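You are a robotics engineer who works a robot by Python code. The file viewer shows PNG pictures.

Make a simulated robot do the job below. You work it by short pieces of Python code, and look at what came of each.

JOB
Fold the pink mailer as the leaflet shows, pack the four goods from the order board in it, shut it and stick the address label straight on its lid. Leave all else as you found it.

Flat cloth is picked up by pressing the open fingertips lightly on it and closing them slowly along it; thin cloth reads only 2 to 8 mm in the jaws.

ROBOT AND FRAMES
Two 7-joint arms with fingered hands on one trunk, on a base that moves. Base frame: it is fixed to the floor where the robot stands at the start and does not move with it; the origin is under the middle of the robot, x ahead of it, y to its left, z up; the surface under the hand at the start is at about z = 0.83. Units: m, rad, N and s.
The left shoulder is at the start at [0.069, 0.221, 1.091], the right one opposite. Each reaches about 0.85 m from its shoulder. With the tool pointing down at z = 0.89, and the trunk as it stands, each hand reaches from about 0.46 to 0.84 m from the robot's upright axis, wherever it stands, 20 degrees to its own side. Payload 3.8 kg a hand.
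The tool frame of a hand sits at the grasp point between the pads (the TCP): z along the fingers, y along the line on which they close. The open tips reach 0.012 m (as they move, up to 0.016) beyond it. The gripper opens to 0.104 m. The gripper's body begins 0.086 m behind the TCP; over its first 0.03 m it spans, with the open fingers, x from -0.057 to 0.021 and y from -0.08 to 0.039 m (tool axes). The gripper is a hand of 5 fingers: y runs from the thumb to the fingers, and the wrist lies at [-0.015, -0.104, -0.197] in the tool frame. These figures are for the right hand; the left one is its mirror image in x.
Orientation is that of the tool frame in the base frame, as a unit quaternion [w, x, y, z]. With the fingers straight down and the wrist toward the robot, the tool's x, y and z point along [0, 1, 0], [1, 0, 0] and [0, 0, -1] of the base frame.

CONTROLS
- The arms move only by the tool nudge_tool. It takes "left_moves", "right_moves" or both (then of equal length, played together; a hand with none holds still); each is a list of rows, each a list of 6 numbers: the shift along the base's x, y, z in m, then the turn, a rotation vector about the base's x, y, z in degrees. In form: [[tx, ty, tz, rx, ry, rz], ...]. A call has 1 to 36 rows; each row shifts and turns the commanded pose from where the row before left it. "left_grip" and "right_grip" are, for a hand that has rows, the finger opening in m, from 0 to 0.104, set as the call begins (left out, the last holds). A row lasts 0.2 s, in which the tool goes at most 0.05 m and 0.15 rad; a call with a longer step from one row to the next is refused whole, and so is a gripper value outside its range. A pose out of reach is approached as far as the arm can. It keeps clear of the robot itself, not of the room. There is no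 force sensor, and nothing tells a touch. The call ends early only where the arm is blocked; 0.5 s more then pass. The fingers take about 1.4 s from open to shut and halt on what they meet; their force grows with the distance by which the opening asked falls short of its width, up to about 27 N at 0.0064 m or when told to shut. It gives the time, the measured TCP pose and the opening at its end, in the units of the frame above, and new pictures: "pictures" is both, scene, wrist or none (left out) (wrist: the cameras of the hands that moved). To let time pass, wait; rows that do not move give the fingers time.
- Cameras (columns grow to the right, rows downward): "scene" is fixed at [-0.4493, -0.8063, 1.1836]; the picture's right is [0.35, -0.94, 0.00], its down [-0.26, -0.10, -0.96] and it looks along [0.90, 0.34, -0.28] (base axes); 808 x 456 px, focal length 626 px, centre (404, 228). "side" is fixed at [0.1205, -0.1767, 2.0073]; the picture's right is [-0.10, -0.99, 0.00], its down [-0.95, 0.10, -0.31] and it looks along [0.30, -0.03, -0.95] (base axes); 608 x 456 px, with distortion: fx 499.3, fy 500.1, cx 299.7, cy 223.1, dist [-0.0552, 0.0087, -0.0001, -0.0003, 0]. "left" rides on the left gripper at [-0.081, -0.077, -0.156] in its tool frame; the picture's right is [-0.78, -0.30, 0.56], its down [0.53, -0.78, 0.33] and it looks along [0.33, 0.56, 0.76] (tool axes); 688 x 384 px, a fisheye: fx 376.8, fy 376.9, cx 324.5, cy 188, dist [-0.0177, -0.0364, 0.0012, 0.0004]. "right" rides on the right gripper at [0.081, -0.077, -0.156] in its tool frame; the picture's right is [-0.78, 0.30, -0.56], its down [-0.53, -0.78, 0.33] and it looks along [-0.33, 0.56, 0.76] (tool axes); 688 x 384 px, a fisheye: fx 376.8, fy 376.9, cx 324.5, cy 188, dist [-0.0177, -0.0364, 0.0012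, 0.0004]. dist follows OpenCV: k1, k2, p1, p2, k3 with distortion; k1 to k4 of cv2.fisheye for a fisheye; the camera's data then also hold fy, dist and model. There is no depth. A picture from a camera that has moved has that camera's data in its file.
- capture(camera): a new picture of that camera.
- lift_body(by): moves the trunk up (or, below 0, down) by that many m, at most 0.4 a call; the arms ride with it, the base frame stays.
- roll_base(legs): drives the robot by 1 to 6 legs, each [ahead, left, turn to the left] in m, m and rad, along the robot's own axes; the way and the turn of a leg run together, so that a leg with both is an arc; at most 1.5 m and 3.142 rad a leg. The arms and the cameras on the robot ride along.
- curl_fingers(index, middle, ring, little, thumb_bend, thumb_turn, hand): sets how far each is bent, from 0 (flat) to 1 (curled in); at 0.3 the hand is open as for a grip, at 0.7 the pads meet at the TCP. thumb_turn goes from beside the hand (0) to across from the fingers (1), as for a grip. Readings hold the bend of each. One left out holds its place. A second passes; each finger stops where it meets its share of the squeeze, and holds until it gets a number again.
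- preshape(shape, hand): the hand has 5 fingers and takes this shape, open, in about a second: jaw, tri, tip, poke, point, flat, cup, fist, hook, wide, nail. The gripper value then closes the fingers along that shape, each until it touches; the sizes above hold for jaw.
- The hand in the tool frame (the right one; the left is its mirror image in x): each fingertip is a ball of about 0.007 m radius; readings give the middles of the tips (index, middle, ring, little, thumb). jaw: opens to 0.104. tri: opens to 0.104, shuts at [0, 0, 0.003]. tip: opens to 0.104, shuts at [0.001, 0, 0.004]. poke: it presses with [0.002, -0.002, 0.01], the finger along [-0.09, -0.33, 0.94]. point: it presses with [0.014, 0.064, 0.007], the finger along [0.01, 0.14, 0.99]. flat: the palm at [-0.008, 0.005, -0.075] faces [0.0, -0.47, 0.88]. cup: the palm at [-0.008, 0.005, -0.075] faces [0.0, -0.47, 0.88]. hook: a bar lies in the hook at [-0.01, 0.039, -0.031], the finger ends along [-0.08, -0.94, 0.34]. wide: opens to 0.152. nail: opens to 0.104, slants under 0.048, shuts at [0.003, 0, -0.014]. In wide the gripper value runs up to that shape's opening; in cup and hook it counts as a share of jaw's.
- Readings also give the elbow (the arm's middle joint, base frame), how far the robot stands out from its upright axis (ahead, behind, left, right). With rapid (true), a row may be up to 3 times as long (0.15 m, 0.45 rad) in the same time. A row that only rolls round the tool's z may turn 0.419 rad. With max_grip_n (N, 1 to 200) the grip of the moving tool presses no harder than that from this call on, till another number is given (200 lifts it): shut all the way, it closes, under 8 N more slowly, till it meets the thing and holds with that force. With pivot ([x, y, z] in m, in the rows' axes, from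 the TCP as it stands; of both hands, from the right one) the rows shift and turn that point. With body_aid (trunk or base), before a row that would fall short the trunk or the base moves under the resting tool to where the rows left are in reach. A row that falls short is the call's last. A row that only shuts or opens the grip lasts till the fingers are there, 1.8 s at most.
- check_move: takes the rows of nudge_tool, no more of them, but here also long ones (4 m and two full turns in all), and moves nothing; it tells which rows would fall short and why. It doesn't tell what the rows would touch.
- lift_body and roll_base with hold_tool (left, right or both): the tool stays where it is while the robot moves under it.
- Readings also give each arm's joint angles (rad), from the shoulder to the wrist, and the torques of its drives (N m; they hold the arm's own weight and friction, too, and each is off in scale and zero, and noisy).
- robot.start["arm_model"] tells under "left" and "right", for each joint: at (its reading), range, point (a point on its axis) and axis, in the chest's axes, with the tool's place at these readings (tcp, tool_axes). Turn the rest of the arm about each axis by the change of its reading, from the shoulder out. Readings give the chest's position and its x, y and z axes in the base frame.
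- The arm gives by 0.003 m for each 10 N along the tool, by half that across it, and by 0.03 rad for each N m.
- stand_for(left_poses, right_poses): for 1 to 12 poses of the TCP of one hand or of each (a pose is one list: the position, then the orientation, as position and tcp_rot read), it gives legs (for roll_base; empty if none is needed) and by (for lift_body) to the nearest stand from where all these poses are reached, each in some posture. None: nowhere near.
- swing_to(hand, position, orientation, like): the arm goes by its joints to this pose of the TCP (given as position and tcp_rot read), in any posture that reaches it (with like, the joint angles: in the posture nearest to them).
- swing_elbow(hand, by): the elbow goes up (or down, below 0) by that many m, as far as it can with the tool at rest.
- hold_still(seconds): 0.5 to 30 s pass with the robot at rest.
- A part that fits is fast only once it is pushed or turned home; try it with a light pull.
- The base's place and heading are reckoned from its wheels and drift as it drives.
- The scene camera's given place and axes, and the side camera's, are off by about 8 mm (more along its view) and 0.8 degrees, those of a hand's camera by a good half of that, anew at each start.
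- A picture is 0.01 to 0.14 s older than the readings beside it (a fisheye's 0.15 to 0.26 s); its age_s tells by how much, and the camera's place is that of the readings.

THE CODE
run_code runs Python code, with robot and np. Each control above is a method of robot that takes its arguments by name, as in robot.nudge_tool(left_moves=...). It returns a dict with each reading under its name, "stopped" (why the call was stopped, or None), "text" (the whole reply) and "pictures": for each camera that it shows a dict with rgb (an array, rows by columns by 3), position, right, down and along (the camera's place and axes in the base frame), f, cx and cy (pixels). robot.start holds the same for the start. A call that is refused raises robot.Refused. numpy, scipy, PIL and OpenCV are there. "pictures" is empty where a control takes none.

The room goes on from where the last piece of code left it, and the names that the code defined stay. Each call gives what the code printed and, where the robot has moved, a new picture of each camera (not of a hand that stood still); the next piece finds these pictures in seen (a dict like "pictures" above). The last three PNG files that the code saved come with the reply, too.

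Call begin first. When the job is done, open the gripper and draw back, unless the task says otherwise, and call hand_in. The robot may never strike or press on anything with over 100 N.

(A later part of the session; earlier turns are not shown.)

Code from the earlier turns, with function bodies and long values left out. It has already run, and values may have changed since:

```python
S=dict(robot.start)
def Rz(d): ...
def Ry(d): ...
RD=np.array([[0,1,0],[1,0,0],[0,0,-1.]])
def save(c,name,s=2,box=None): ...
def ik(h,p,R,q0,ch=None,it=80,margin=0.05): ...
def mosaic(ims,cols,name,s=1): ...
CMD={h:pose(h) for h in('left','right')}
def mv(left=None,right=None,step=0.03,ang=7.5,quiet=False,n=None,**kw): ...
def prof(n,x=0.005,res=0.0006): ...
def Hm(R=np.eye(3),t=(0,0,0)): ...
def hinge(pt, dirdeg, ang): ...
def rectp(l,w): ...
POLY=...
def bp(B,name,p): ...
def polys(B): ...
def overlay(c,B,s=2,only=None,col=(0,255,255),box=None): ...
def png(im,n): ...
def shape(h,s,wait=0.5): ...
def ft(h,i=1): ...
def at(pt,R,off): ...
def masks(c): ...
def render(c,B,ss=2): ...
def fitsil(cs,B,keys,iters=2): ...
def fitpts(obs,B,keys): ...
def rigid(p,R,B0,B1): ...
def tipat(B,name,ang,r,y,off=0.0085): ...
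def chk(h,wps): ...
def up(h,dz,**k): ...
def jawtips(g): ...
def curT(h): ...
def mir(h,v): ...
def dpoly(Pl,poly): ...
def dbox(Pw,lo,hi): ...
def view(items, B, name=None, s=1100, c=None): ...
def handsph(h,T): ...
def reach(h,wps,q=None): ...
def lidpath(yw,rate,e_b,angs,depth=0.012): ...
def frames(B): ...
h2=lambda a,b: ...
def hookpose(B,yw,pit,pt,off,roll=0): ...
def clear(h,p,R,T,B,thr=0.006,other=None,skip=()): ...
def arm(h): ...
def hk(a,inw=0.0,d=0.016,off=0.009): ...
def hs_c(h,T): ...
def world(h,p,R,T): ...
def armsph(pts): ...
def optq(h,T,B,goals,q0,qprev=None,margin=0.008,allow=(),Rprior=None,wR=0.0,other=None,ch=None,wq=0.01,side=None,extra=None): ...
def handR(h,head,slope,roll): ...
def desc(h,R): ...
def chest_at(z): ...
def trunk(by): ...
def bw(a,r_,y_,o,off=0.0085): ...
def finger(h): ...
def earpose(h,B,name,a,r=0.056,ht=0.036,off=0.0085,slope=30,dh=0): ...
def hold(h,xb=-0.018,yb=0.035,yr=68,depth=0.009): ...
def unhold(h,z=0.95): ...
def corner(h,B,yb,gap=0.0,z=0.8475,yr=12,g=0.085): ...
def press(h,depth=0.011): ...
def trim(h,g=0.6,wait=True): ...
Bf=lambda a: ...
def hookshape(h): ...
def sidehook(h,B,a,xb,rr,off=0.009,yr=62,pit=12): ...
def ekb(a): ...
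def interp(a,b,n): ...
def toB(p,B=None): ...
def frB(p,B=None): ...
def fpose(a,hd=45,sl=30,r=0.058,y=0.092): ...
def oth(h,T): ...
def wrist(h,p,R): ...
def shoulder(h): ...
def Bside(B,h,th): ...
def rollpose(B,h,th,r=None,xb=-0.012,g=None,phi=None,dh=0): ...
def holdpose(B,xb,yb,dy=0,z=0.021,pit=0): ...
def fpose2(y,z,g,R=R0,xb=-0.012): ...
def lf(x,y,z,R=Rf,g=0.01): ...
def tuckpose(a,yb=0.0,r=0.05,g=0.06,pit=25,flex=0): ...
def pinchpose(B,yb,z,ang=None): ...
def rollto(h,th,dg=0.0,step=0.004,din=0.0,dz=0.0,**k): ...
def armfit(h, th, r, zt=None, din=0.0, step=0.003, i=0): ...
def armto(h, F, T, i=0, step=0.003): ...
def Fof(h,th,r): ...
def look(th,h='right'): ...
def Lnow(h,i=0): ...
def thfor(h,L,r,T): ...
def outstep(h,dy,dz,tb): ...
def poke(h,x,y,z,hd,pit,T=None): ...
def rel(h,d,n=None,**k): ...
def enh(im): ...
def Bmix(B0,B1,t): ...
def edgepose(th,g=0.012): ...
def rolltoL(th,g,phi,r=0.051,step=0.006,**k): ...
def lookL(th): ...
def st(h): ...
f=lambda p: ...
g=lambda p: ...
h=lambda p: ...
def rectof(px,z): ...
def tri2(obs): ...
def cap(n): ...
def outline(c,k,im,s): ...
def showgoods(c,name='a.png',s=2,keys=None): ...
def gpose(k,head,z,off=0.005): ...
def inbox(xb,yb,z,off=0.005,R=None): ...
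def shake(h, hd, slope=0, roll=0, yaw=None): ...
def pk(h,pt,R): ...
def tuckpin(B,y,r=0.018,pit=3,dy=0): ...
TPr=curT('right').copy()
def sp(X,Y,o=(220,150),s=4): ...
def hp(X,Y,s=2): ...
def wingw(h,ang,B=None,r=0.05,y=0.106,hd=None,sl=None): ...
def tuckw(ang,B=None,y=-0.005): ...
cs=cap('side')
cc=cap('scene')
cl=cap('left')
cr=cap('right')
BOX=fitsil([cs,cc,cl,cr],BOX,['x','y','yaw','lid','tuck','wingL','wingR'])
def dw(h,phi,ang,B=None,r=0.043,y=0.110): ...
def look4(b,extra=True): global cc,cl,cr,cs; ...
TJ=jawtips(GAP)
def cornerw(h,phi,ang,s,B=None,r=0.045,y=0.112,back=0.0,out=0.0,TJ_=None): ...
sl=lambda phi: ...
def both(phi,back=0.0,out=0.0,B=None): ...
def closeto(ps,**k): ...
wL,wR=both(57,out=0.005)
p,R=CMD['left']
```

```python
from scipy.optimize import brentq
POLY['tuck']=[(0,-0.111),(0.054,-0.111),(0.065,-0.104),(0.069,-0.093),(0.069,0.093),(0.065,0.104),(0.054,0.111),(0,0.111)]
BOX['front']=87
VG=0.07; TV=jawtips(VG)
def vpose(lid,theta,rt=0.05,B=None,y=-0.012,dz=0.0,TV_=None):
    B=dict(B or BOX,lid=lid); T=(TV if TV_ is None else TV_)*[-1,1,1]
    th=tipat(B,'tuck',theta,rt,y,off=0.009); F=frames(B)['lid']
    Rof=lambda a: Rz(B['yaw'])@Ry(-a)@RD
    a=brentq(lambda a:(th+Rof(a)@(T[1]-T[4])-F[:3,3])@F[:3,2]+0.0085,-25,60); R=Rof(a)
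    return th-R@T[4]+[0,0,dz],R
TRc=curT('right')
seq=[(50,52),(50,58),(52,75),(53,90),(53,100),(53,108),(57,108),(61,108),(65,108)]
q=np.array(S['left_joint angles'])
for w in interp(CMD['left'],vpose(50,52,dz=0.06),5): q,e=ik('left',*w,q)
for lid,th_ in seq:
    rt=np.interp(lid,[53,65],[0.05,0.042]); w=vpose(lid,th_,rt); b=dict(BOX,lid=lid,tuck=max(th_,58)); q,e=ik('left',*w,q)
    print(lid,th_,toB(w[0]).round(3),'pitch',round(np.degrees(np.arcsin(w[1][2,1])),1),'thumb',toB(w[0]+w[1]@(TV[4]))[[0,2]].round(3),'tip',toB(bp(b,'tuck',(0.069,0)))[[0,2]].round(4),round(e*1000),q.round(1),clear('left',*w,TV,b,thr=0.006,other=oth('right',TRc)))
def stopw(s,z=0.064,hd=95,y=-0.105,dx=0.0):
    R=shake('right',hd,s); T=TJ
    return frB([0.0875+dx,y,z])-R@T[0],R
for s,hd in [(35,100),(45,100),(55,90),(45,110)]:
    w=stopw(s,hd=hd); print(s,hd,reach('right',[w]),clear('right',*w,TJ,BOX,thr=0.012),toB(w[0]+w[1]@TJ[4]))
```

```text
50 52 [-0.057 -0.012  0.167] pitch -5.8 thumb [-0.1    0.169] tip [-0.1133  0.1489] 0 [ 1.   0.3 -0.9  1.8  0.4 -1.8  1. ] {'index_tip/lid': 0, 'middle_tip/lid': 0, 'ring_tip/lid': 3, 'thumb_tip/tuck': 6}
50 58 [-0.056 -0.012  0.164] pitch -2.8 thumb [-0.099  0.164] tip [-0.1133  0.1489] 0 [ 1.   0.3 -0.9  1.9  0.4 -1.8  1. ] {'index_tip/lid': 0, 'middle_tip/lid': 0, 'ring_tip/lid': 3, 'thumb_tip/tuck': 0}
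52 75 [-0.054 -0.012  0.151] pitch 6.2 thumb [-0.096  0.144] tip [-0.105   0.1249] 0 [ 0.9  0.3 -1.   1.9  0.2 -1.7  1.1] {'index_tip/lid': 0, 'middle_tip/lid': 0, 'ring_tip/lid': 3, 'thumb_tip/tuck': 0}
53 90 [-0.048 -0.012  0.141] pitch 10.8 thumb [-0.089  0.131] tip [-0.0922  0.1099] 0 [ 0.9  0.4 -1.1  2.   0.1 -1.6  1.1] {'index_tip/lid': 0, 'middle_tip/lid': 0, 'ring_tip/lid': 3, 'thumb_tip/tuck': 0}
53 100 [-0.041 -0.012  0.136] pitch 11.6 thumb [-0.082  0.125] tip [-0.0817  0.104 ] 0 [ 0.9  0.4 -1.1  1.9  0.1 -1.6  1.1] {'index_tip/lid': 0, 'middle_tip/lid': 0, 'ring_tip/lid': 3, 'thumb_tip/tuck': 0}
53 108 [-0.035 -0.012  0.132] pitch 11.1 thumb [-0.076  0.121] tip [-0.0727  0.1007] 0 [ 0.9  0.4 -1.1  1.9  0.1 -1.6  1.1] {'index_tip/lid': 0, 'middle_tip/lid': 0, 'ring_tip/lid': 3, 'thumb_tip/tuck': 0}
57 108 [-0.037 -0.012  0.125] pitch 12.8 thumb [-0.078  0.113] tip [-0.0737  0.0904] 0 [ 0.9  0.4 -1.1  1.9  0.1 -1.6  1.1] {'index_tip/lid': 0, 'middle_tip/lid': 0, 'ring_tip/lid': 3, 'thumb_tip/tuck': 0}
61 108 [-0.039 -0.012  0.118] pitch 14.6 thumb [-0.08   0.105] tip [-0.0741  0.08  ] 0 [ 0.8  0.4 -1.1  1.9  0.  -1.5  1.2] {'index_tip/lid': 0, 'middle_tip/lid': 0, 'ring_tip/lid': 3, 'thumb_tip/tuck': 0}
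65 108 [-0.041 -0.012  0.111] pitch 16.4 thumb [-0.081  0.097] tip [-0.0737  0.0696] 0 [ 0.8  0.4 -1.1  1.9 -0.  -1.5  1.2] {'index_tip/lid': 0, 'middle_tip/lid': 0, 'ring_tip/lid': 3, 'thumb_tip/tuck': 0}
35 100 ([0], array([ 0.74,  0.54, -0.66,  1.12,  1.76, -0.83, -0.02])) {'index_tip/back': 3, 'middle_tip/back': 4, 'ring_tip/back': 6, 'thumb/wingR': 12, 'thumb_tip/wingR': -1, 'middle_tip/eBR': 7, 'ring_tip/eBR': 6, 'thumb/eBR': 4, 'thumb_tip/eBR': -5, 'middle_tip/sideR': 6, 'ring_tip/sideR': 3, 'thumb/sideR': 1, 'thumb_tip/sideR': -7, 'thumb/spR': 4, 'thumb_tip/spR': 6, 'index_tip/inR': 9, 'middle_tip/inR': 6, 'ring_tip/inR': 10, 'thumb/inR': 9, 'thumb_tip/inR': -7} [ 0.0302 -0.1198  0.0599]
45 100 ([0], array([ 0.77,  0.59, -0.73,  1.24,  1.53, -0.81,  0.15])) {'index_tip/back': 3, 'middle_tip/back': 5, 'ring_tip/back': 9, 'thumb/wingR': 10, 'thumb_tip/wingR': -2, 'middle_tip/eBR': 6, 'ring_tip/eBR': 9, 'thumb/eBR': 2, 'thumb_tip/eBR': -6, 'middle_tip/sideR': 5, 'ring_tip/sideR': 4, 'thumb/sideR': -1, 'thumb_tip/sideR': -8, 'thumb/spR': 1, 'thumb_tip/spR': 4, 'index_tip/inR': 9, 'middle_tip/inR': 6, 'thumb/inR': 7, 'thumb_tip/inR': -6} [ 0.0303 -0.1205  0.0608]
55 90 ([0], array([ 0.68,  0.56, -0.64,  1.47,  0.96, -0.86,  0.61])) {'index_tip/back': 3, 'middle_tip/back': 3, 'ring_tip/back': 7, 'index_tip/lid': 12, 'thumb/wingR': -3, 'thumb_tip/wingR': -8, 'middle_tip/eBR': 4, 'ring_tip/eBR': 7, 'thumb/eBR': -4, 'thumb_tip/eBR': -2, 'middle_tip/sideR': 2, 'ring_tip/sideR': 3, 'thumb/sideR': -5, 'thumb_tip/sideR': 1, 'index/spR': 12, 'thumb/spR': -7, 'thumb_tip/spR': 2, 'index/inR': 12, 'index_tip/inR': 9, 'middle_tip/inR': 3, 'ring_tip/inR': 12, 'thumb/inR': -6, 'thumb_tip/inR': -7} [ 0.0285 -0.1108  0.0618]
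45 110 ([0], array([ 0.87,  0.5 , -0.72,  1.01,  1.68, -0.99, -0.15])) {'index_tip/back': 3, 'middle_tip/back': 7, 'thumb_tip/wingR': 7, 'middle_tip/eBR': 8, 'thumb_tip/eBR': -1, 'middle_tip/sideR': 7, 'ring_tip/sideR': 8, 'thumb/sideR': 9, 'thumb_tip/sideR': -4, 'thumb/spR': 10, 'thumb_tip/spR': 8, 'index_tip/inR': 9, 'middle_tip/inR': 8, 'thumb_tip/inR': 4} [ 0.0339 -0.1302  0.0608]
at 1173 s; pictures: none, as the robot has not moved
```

```python
def stopw(s=35,z=0.058,hd=98,y=-0.105,dx=0.0,B=None): return pk('right',frB([0.0855+dx,y,z],B),shake('right',hd,s,yaw=(B or BOX)['yaw']))
for s,hd in [(25,95),(35,98),(45,100),(45,110)]:
    w=stopw(s,hd=hd); print(s,hd,reach('right',[w]),clear('right',*w,TPr,BOX,thr=0.012,other=('left',*vpose(53,108),TV)))
p,R=CMD['left']
ws=[(p+[0,0,0.05],R),(frB([-0.05,0.10,0.235]),vpose(50,52)[1]),vpose(50,52,dz=0.06),vpose(50,52,dz=0.015)]
pp=CMD['left']
for w in ws:
    for q in interp(pp,w,5):
        d=clear('left',*q,TV,BOX,thr=0.012,other=oth('right',TRc))
        if d: print(q[0],d)
    pp=w
if chk('left',ws):
    mv(left=ws,step=0.02,ang=6,left_grip=VG); trim('left',0.6); print(curT('left'),S['left_joint angles'])
    look4(BOX)
```

```text
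25 95 ([0], array([ 0.75,  0.42, -0.58,  0.92,  1.9 , -0.82, -0.15])) {'index_tip/back': 1, 'thumb/back': 11, 'thumb_tip/back': 8, 'index_tip/eBR': 12, 'thumb/eBR': 9, 'thumb_tip/eBR': 8, 'index/sideR': 11, 'index_tip/sideR': 11, 'thumb/sideR': 6, 'thumb_tip/sideR': 5, 'thumb/spR': 6, 'thumb_tip/spR': 6, 'index_tip/inR': 8}
35 98 ([0], array([ 0.81,  0.46, -0.68,  0.98,  1.75, -0.81, -0.05])) {'index_tip/back': 1, 'thumb/back': 8, 'thumb_tip/back': 6, 'index_tip/eBR': 12, 'thumb/eBR': 7, 'thumb_tip/eBR': 6, 'index_tip/sideR': 12, 'thumb/sideR': 3, 'thumb_tip/sideR': 3, 'thumb/spR': 3, 'thumb_tip/spR': 3, 'index_tip/inR': 8, 'thumb/inR': 11, 'thumb_tip/inR': 10}
45 100 ([0], array([ 0.86,  0.49, -0.74,  1.06,  1.56, -0.82,  0.07])) {'index_tip/back': 1, 'thumb/back': 6, 'thumb_tip/back': 4, 'thumb/lid': 10, 'thumb_tip/lid': 10, 'thumb/wingR': 10, 'thumb_tip/wingR': 10, 'index_tip/eBR': 12, 'thumb/eBR': 6, 'thumb_tip/eBR': 5, 'middle_tip/sideR': 11, 'thumb/sideR': 2, 'thumb_tip/sideR': 2, 'thumb/spR': 2, 'thumb_tip/spR': 2, 'index_tip/inR': 8, 'thumb/inR': 8, 'thumb_tip/inR': 8}
45 110 ([0], array([ 0.97,  0.39, -0.73,  0.81,  1.69, -1.  , -0.23])) {'index_tip/back': 1, 'thumb/back': 7, 'thumb_tip/back': 6, 'index_tip/eBR': 12, 'thumb/eBR': 8, 'thumb_tip/eBR': 7, 'thumb/sideR': 4, 'thumb_tip/sideR': 2, 'thumb/spR': 4, 'thumb_tip/spR': 3, 'index_tip/inR': 8, 'thumb/inR': 11, 'thumb_tip/inR': 9}
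['every row is in reach']
left [ 0.3851 -0.1514  1.0131] err mm [0.1 0.8 1. ] ang 0.38 gap 0.0708
[[ 0.0057  0.0418  0.0038]
 [-0.011   0.042   0.0044]
 [-0.0269  0.0418 -0.0004]
 [-0.0425  0.0444 -0.0133]
 [-0.     -0.0432  0.0027]] [1.084, 0.316, -1.0, 1.833, 0.579, -1.806, 1.077]
at 1179 s; pictures: scene, left, side, a.png, c.png
```

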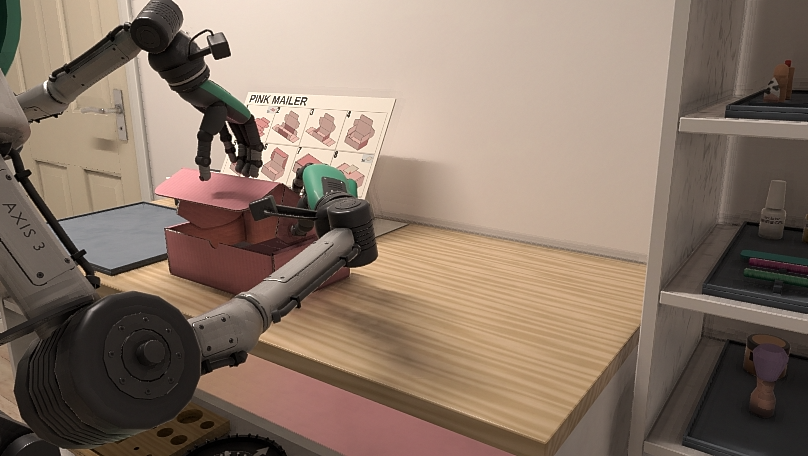

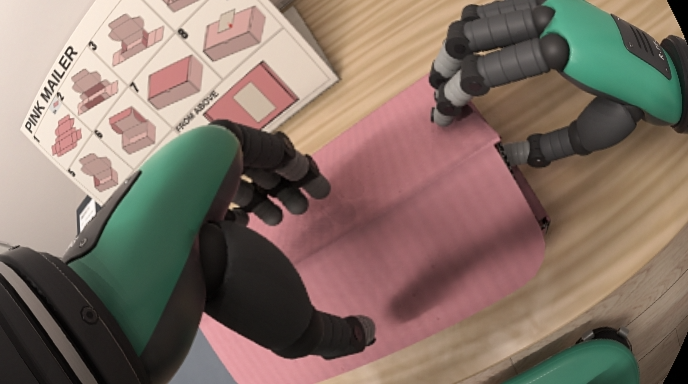

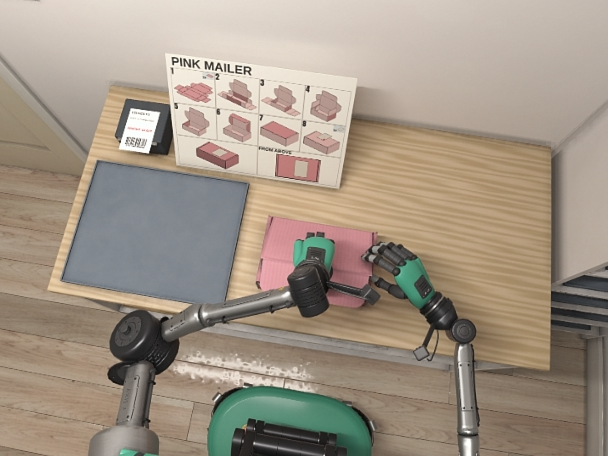

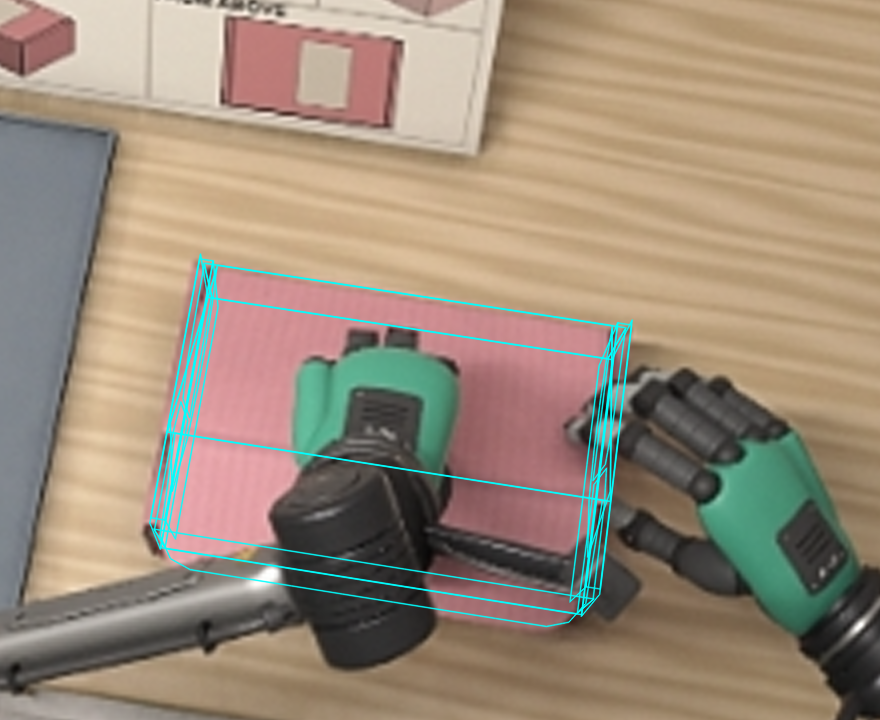

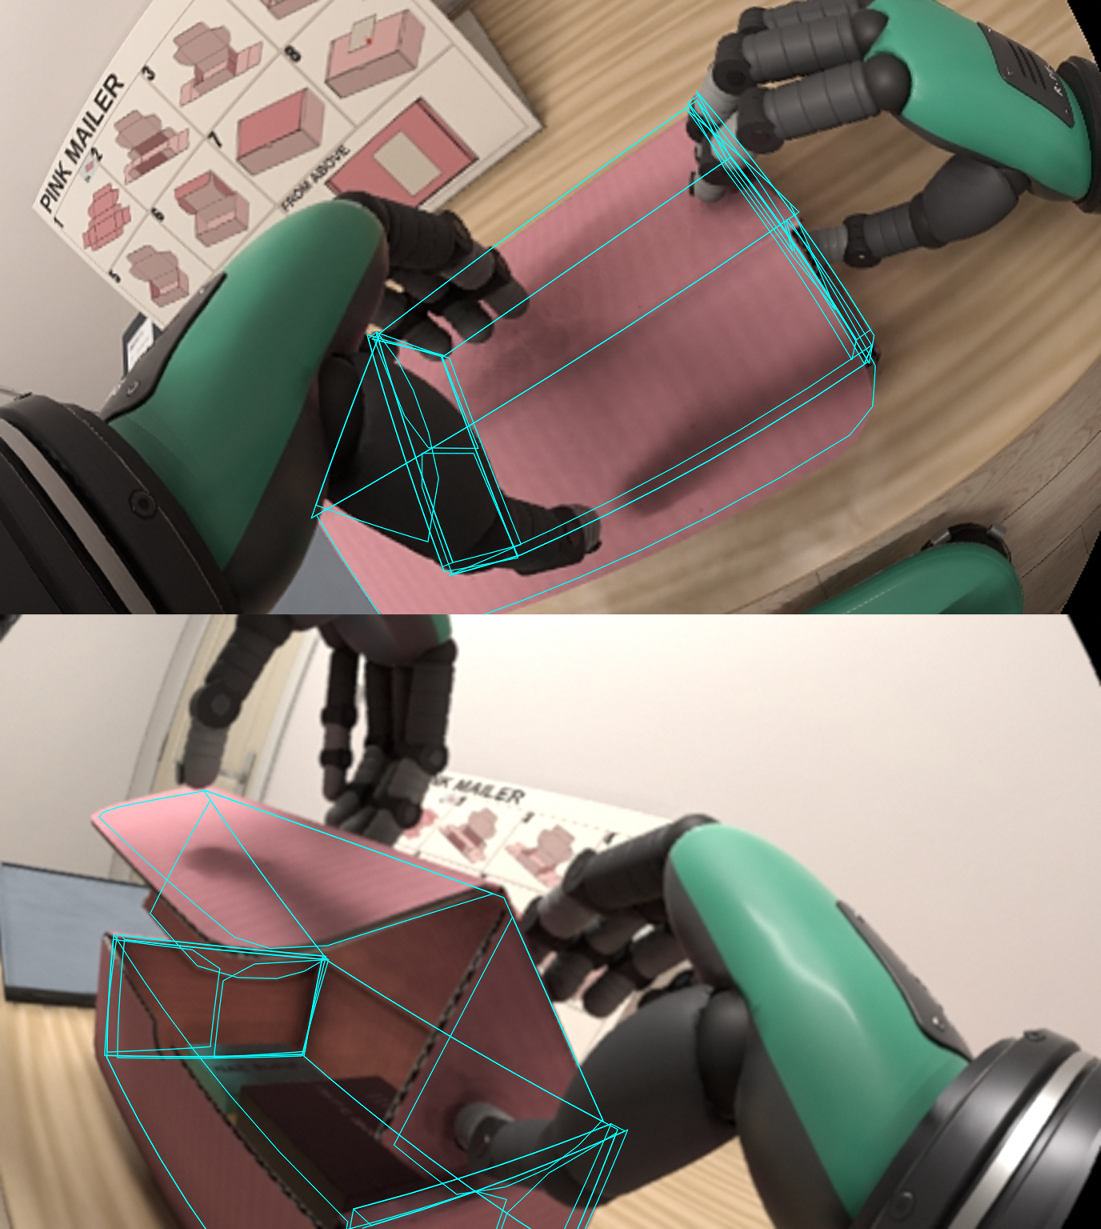

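```python
mv(left=[vpose(50,52),vpose(50,60),vpose(50,70),vpose(50,80),vpose(50,90)],step=0.004,ang=2)
def look5(b):
    global cs,cc,cl,cr
    cs=cap('side'); cc=cap('scene'); cl=cap('left'); cr=cap('right')
    png(overlay(cc,b,4,box=(140,120,380,320)),'a.png'); png(overlay(cr,b,3,only=['lid','tuck','front','sideR'],box=(20,40,400,384)),'b.png'); png(overlay(cl,b,2,only=['lid','tuck','front','sideR']),'c.png')
look5(dict(BOX,tuck=88))
```

```text
left [ 0.3963 -0.1528  0.978 ] err mm [-1.5 -0.5  1.1] ang 0.08 gap 0.0702
at 1182 s; pictures: scene, left, side, a.png, b.png, c.png
```

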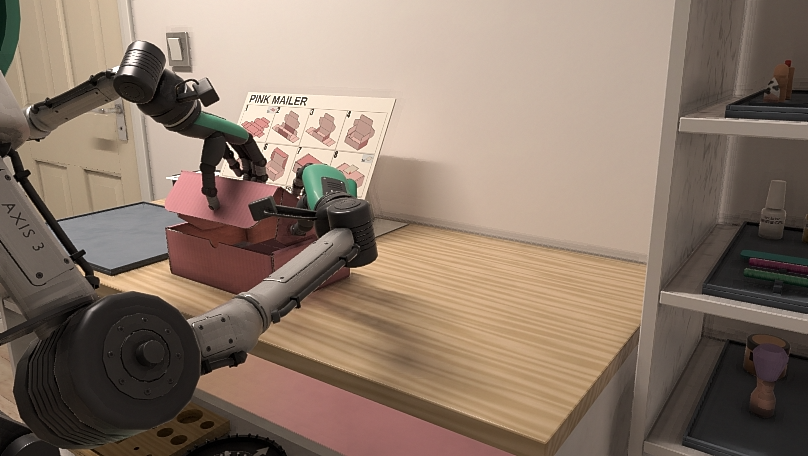

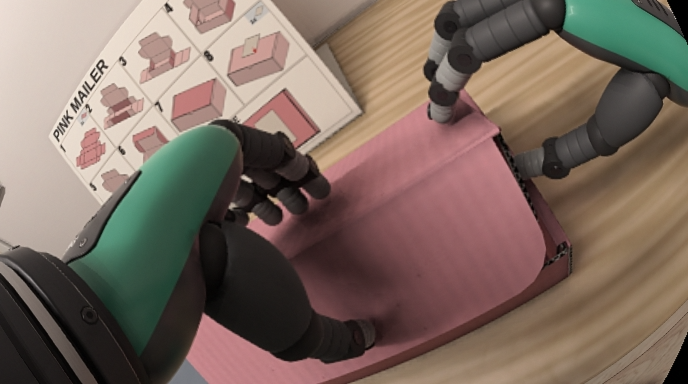

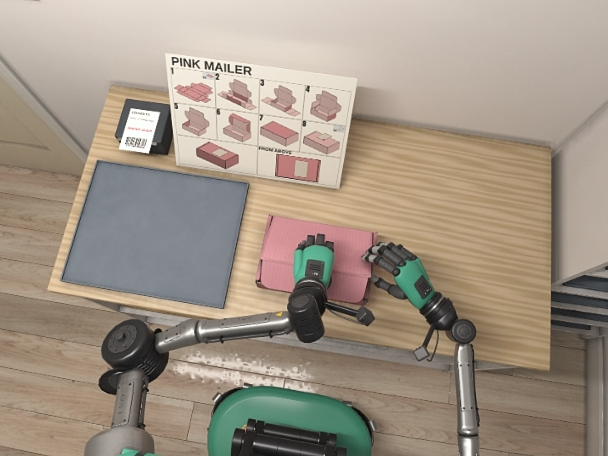

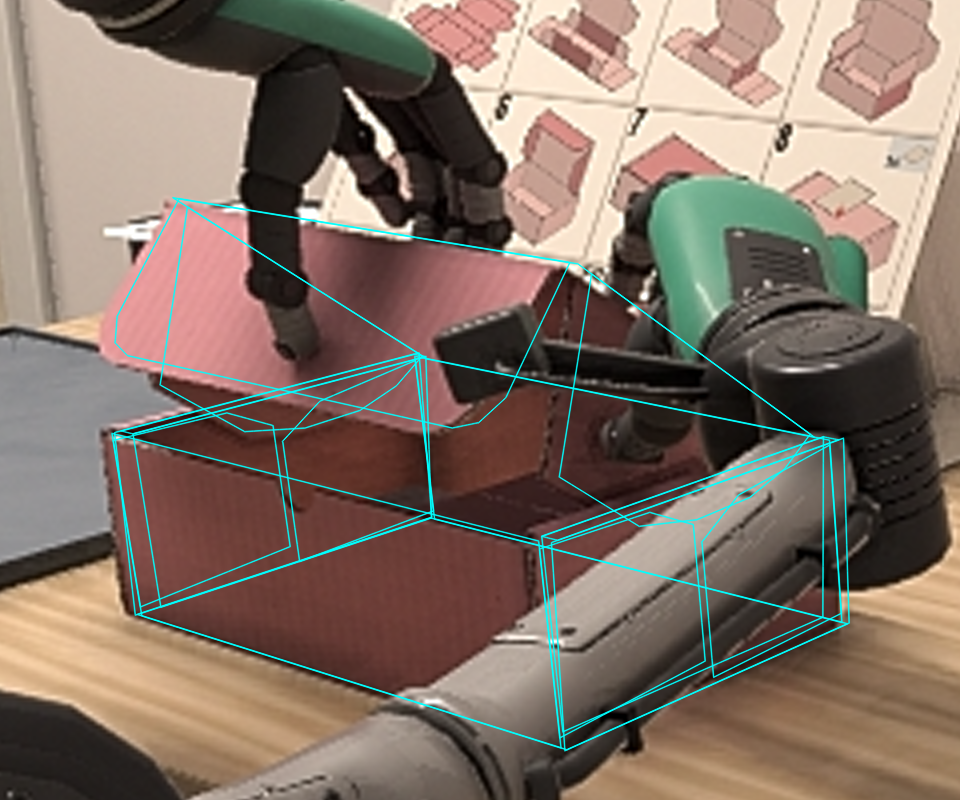

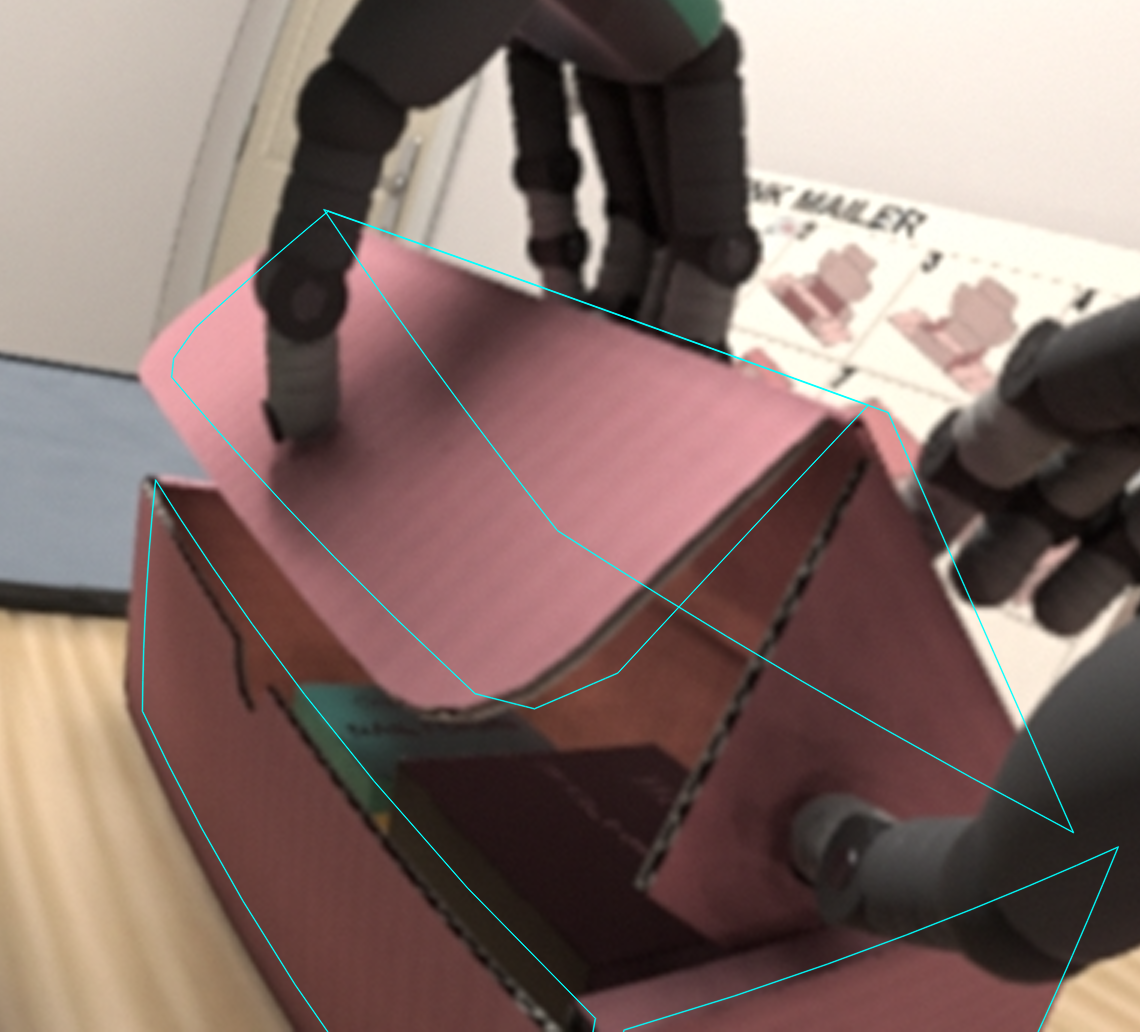

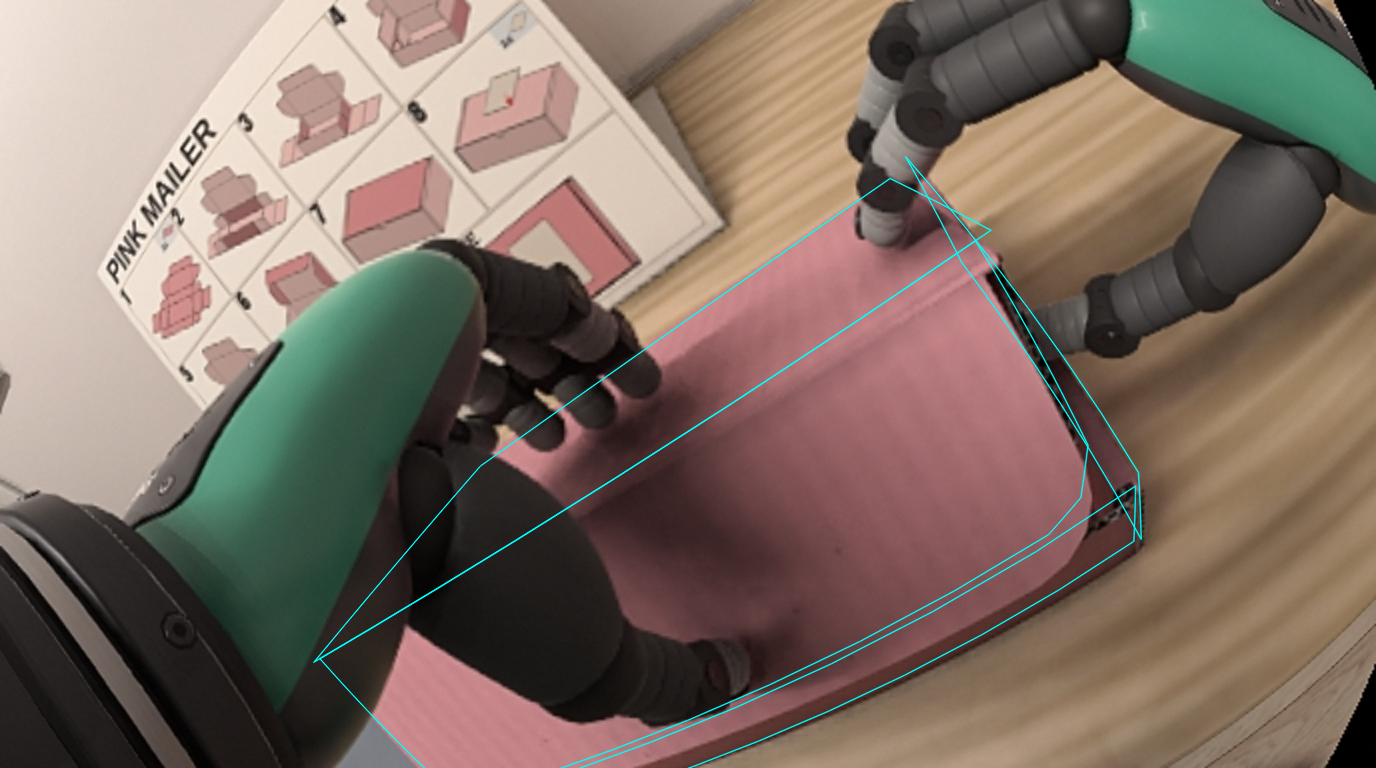

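```python
mv(left=[vpose(50,98),vpose(50,106),vpose(50,112)],step=0.003,ang=2)
look5(dict(BOX,lid=51,tuck=104)); print(curT('left')[[0,1,4]])
```

```text
left [ 0.4116 -0.152   0.9684] err mm [-1.7  0.5  3.1] ang 0.3 gap 0.0705
[[ 0.0057  0.0418  0.0038]
 [-0.011   0.042   0.0044]
 [ 0.0001 -0.043   0.0024]]
at 1184 s; pictures: scene, left, side, a.png, b.png, c.png
```

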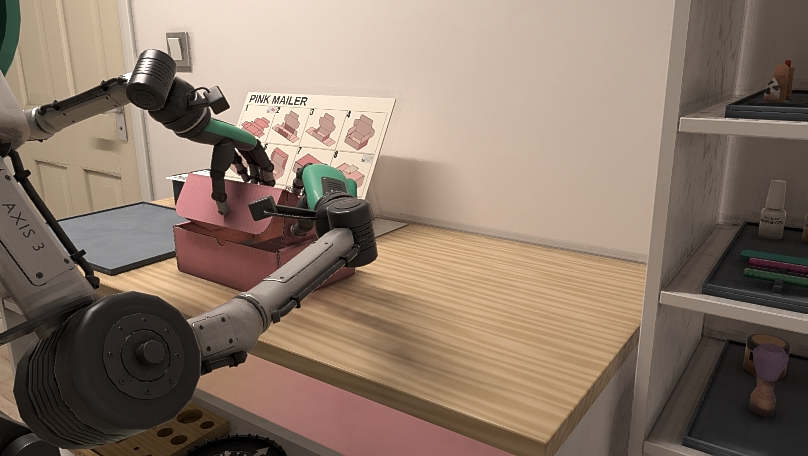

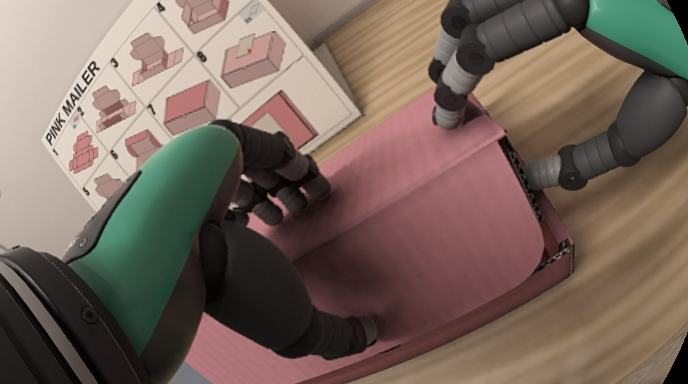

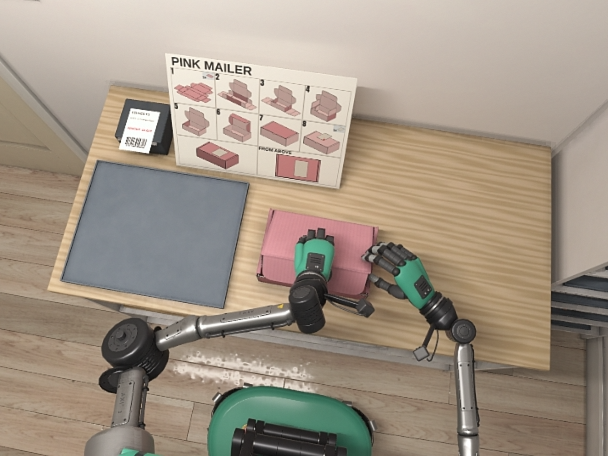

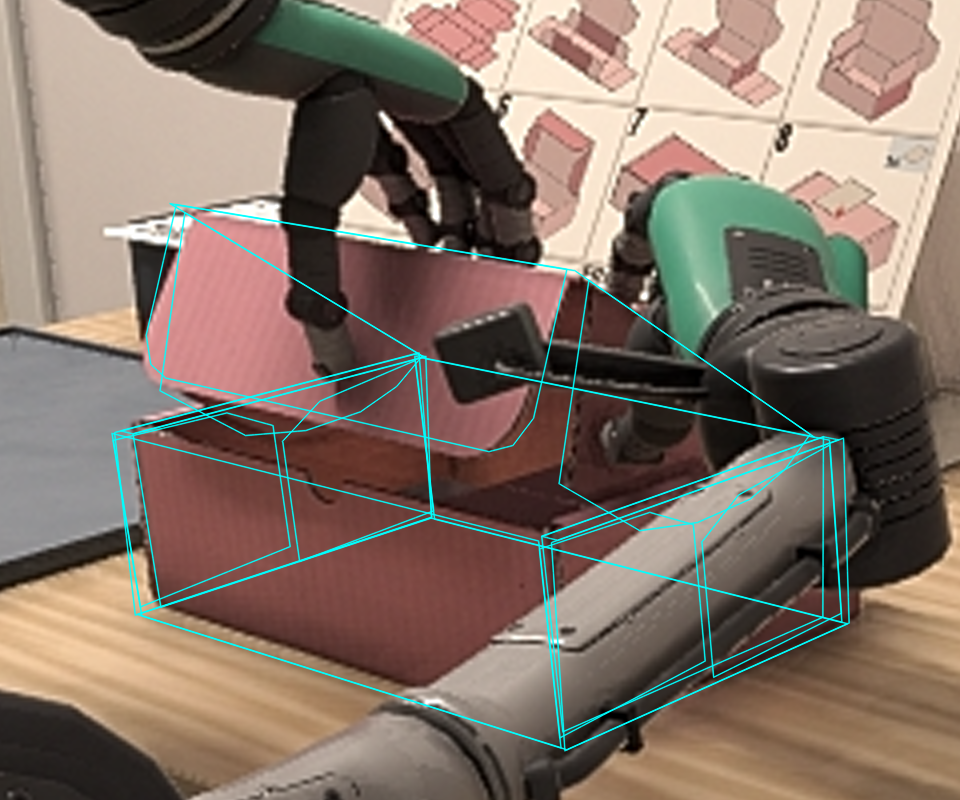

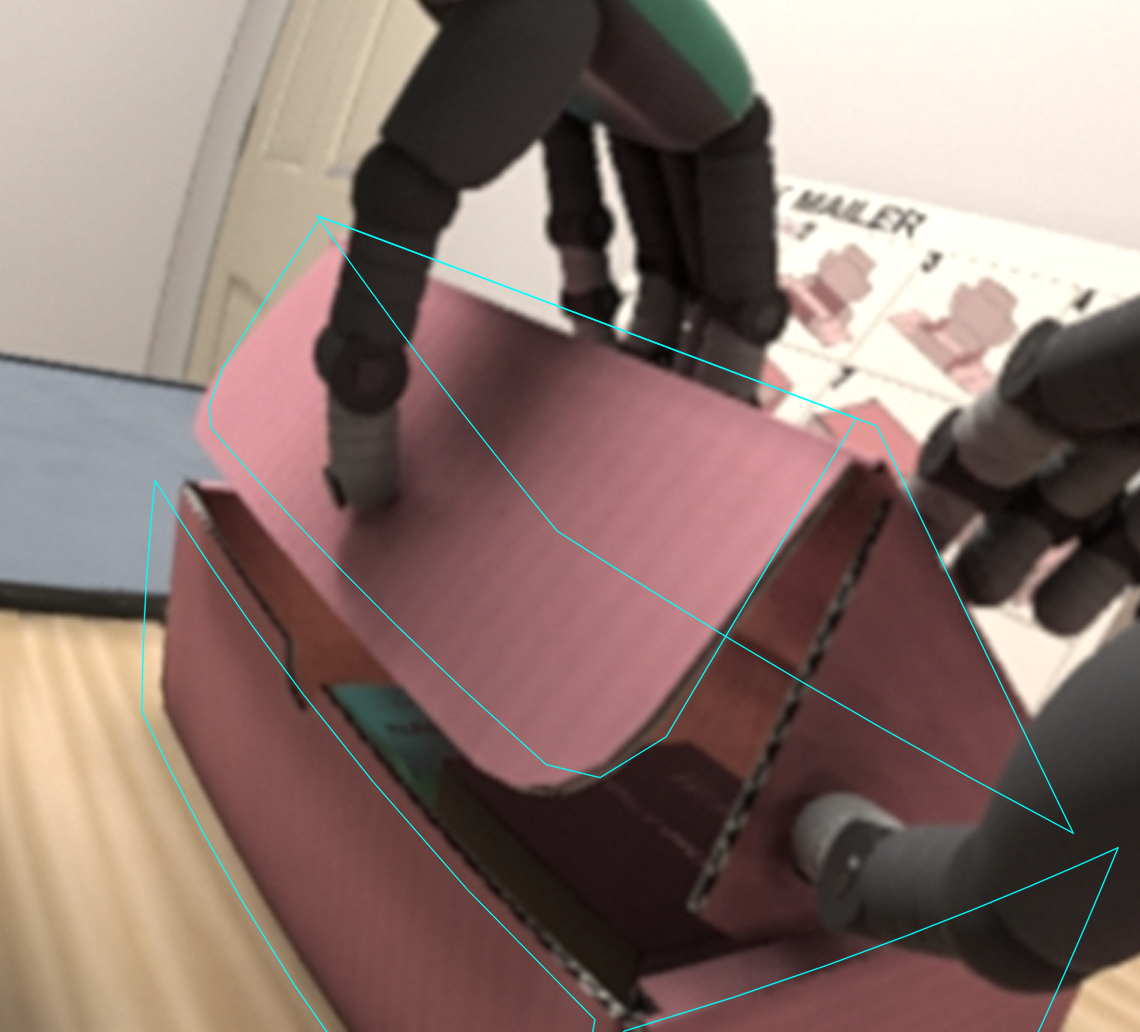

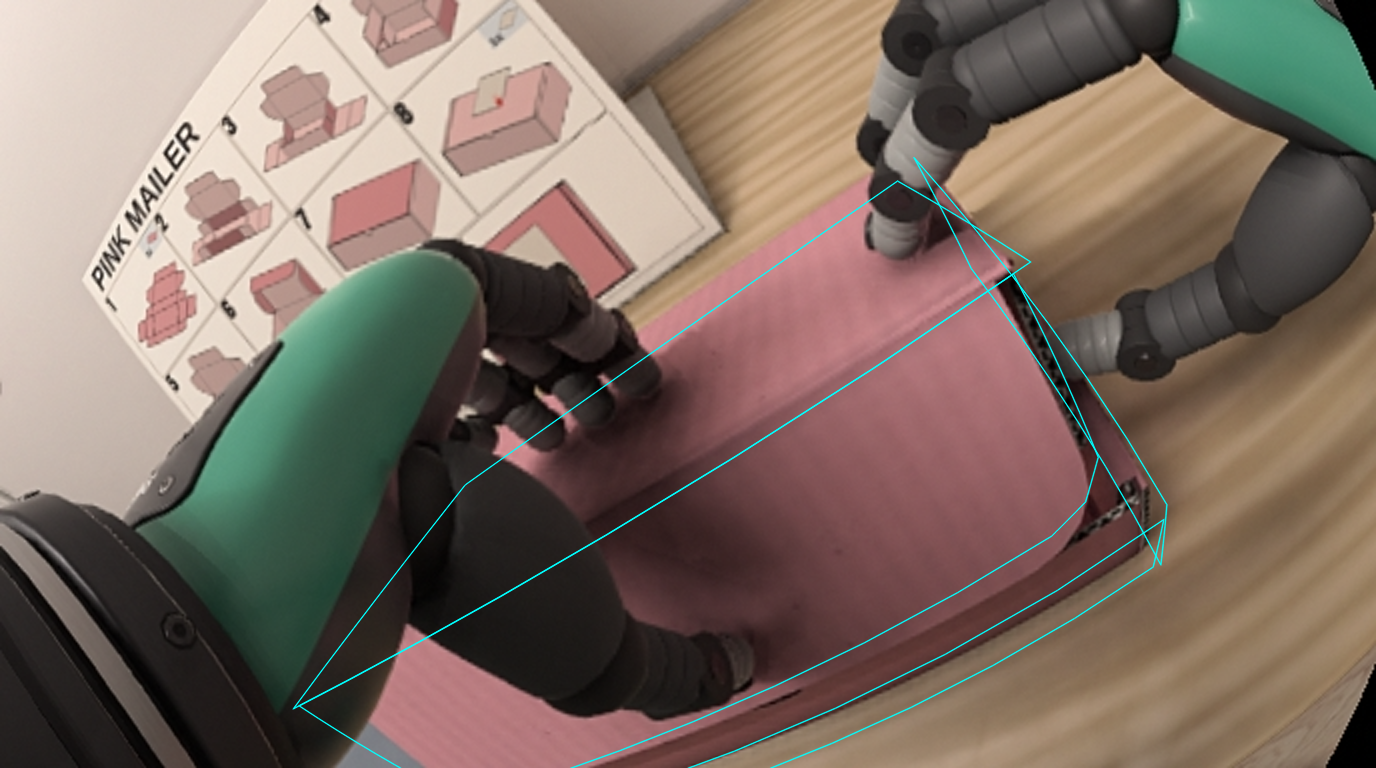

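```python
p,R=CMD['right']
mv(right=[(p+[0.002,-0.012,0.006],R),(p+[0.01,-0.07,0.03],R)],step=0.008,quiet=True)
shape('right','poke',0.7); print(curT('right'))
cs=cap('side'); cc=cap('scene'); cl=cap('left'); cr=cap('right')
B0=dict(BOX,x=BOX['x']+0.012,yaw=BOX['yaw']-1.5,lid=55,tuck=88)
B1=fitsil([cs,cc,cl,cr],B0,['x','y','yaw','lid','tuck'])
png(overlay(cs,B1,4,box=(220,150,440,330)),'a.png'); png(overlay(cc,B1,4,box=(140,120,380,320)),'b.png'); mosaic([overlay(cl,B1,2),overlay(cr,B1,2)],1,'c.png',0.8)
```

```text
[[ 0.0037  0.0009  0.0031]
 [-0.0089 -0.0041 -0.047 ]
 [-0.0253 -0.007  -0.0549]
 [-0.0375 -0.0095 -0.0607]
 [ 0.0058 -0.003  -0.041 ]]
{'x': 0.454, 'y': -0.1395, 'yaw': -1.3035, 'lid': 53.625, 'tuck': 87.7979} it 3 err 10142.5
at 1189 s; pictures: scene, right, left, side, a.png, b.png, c.png
```

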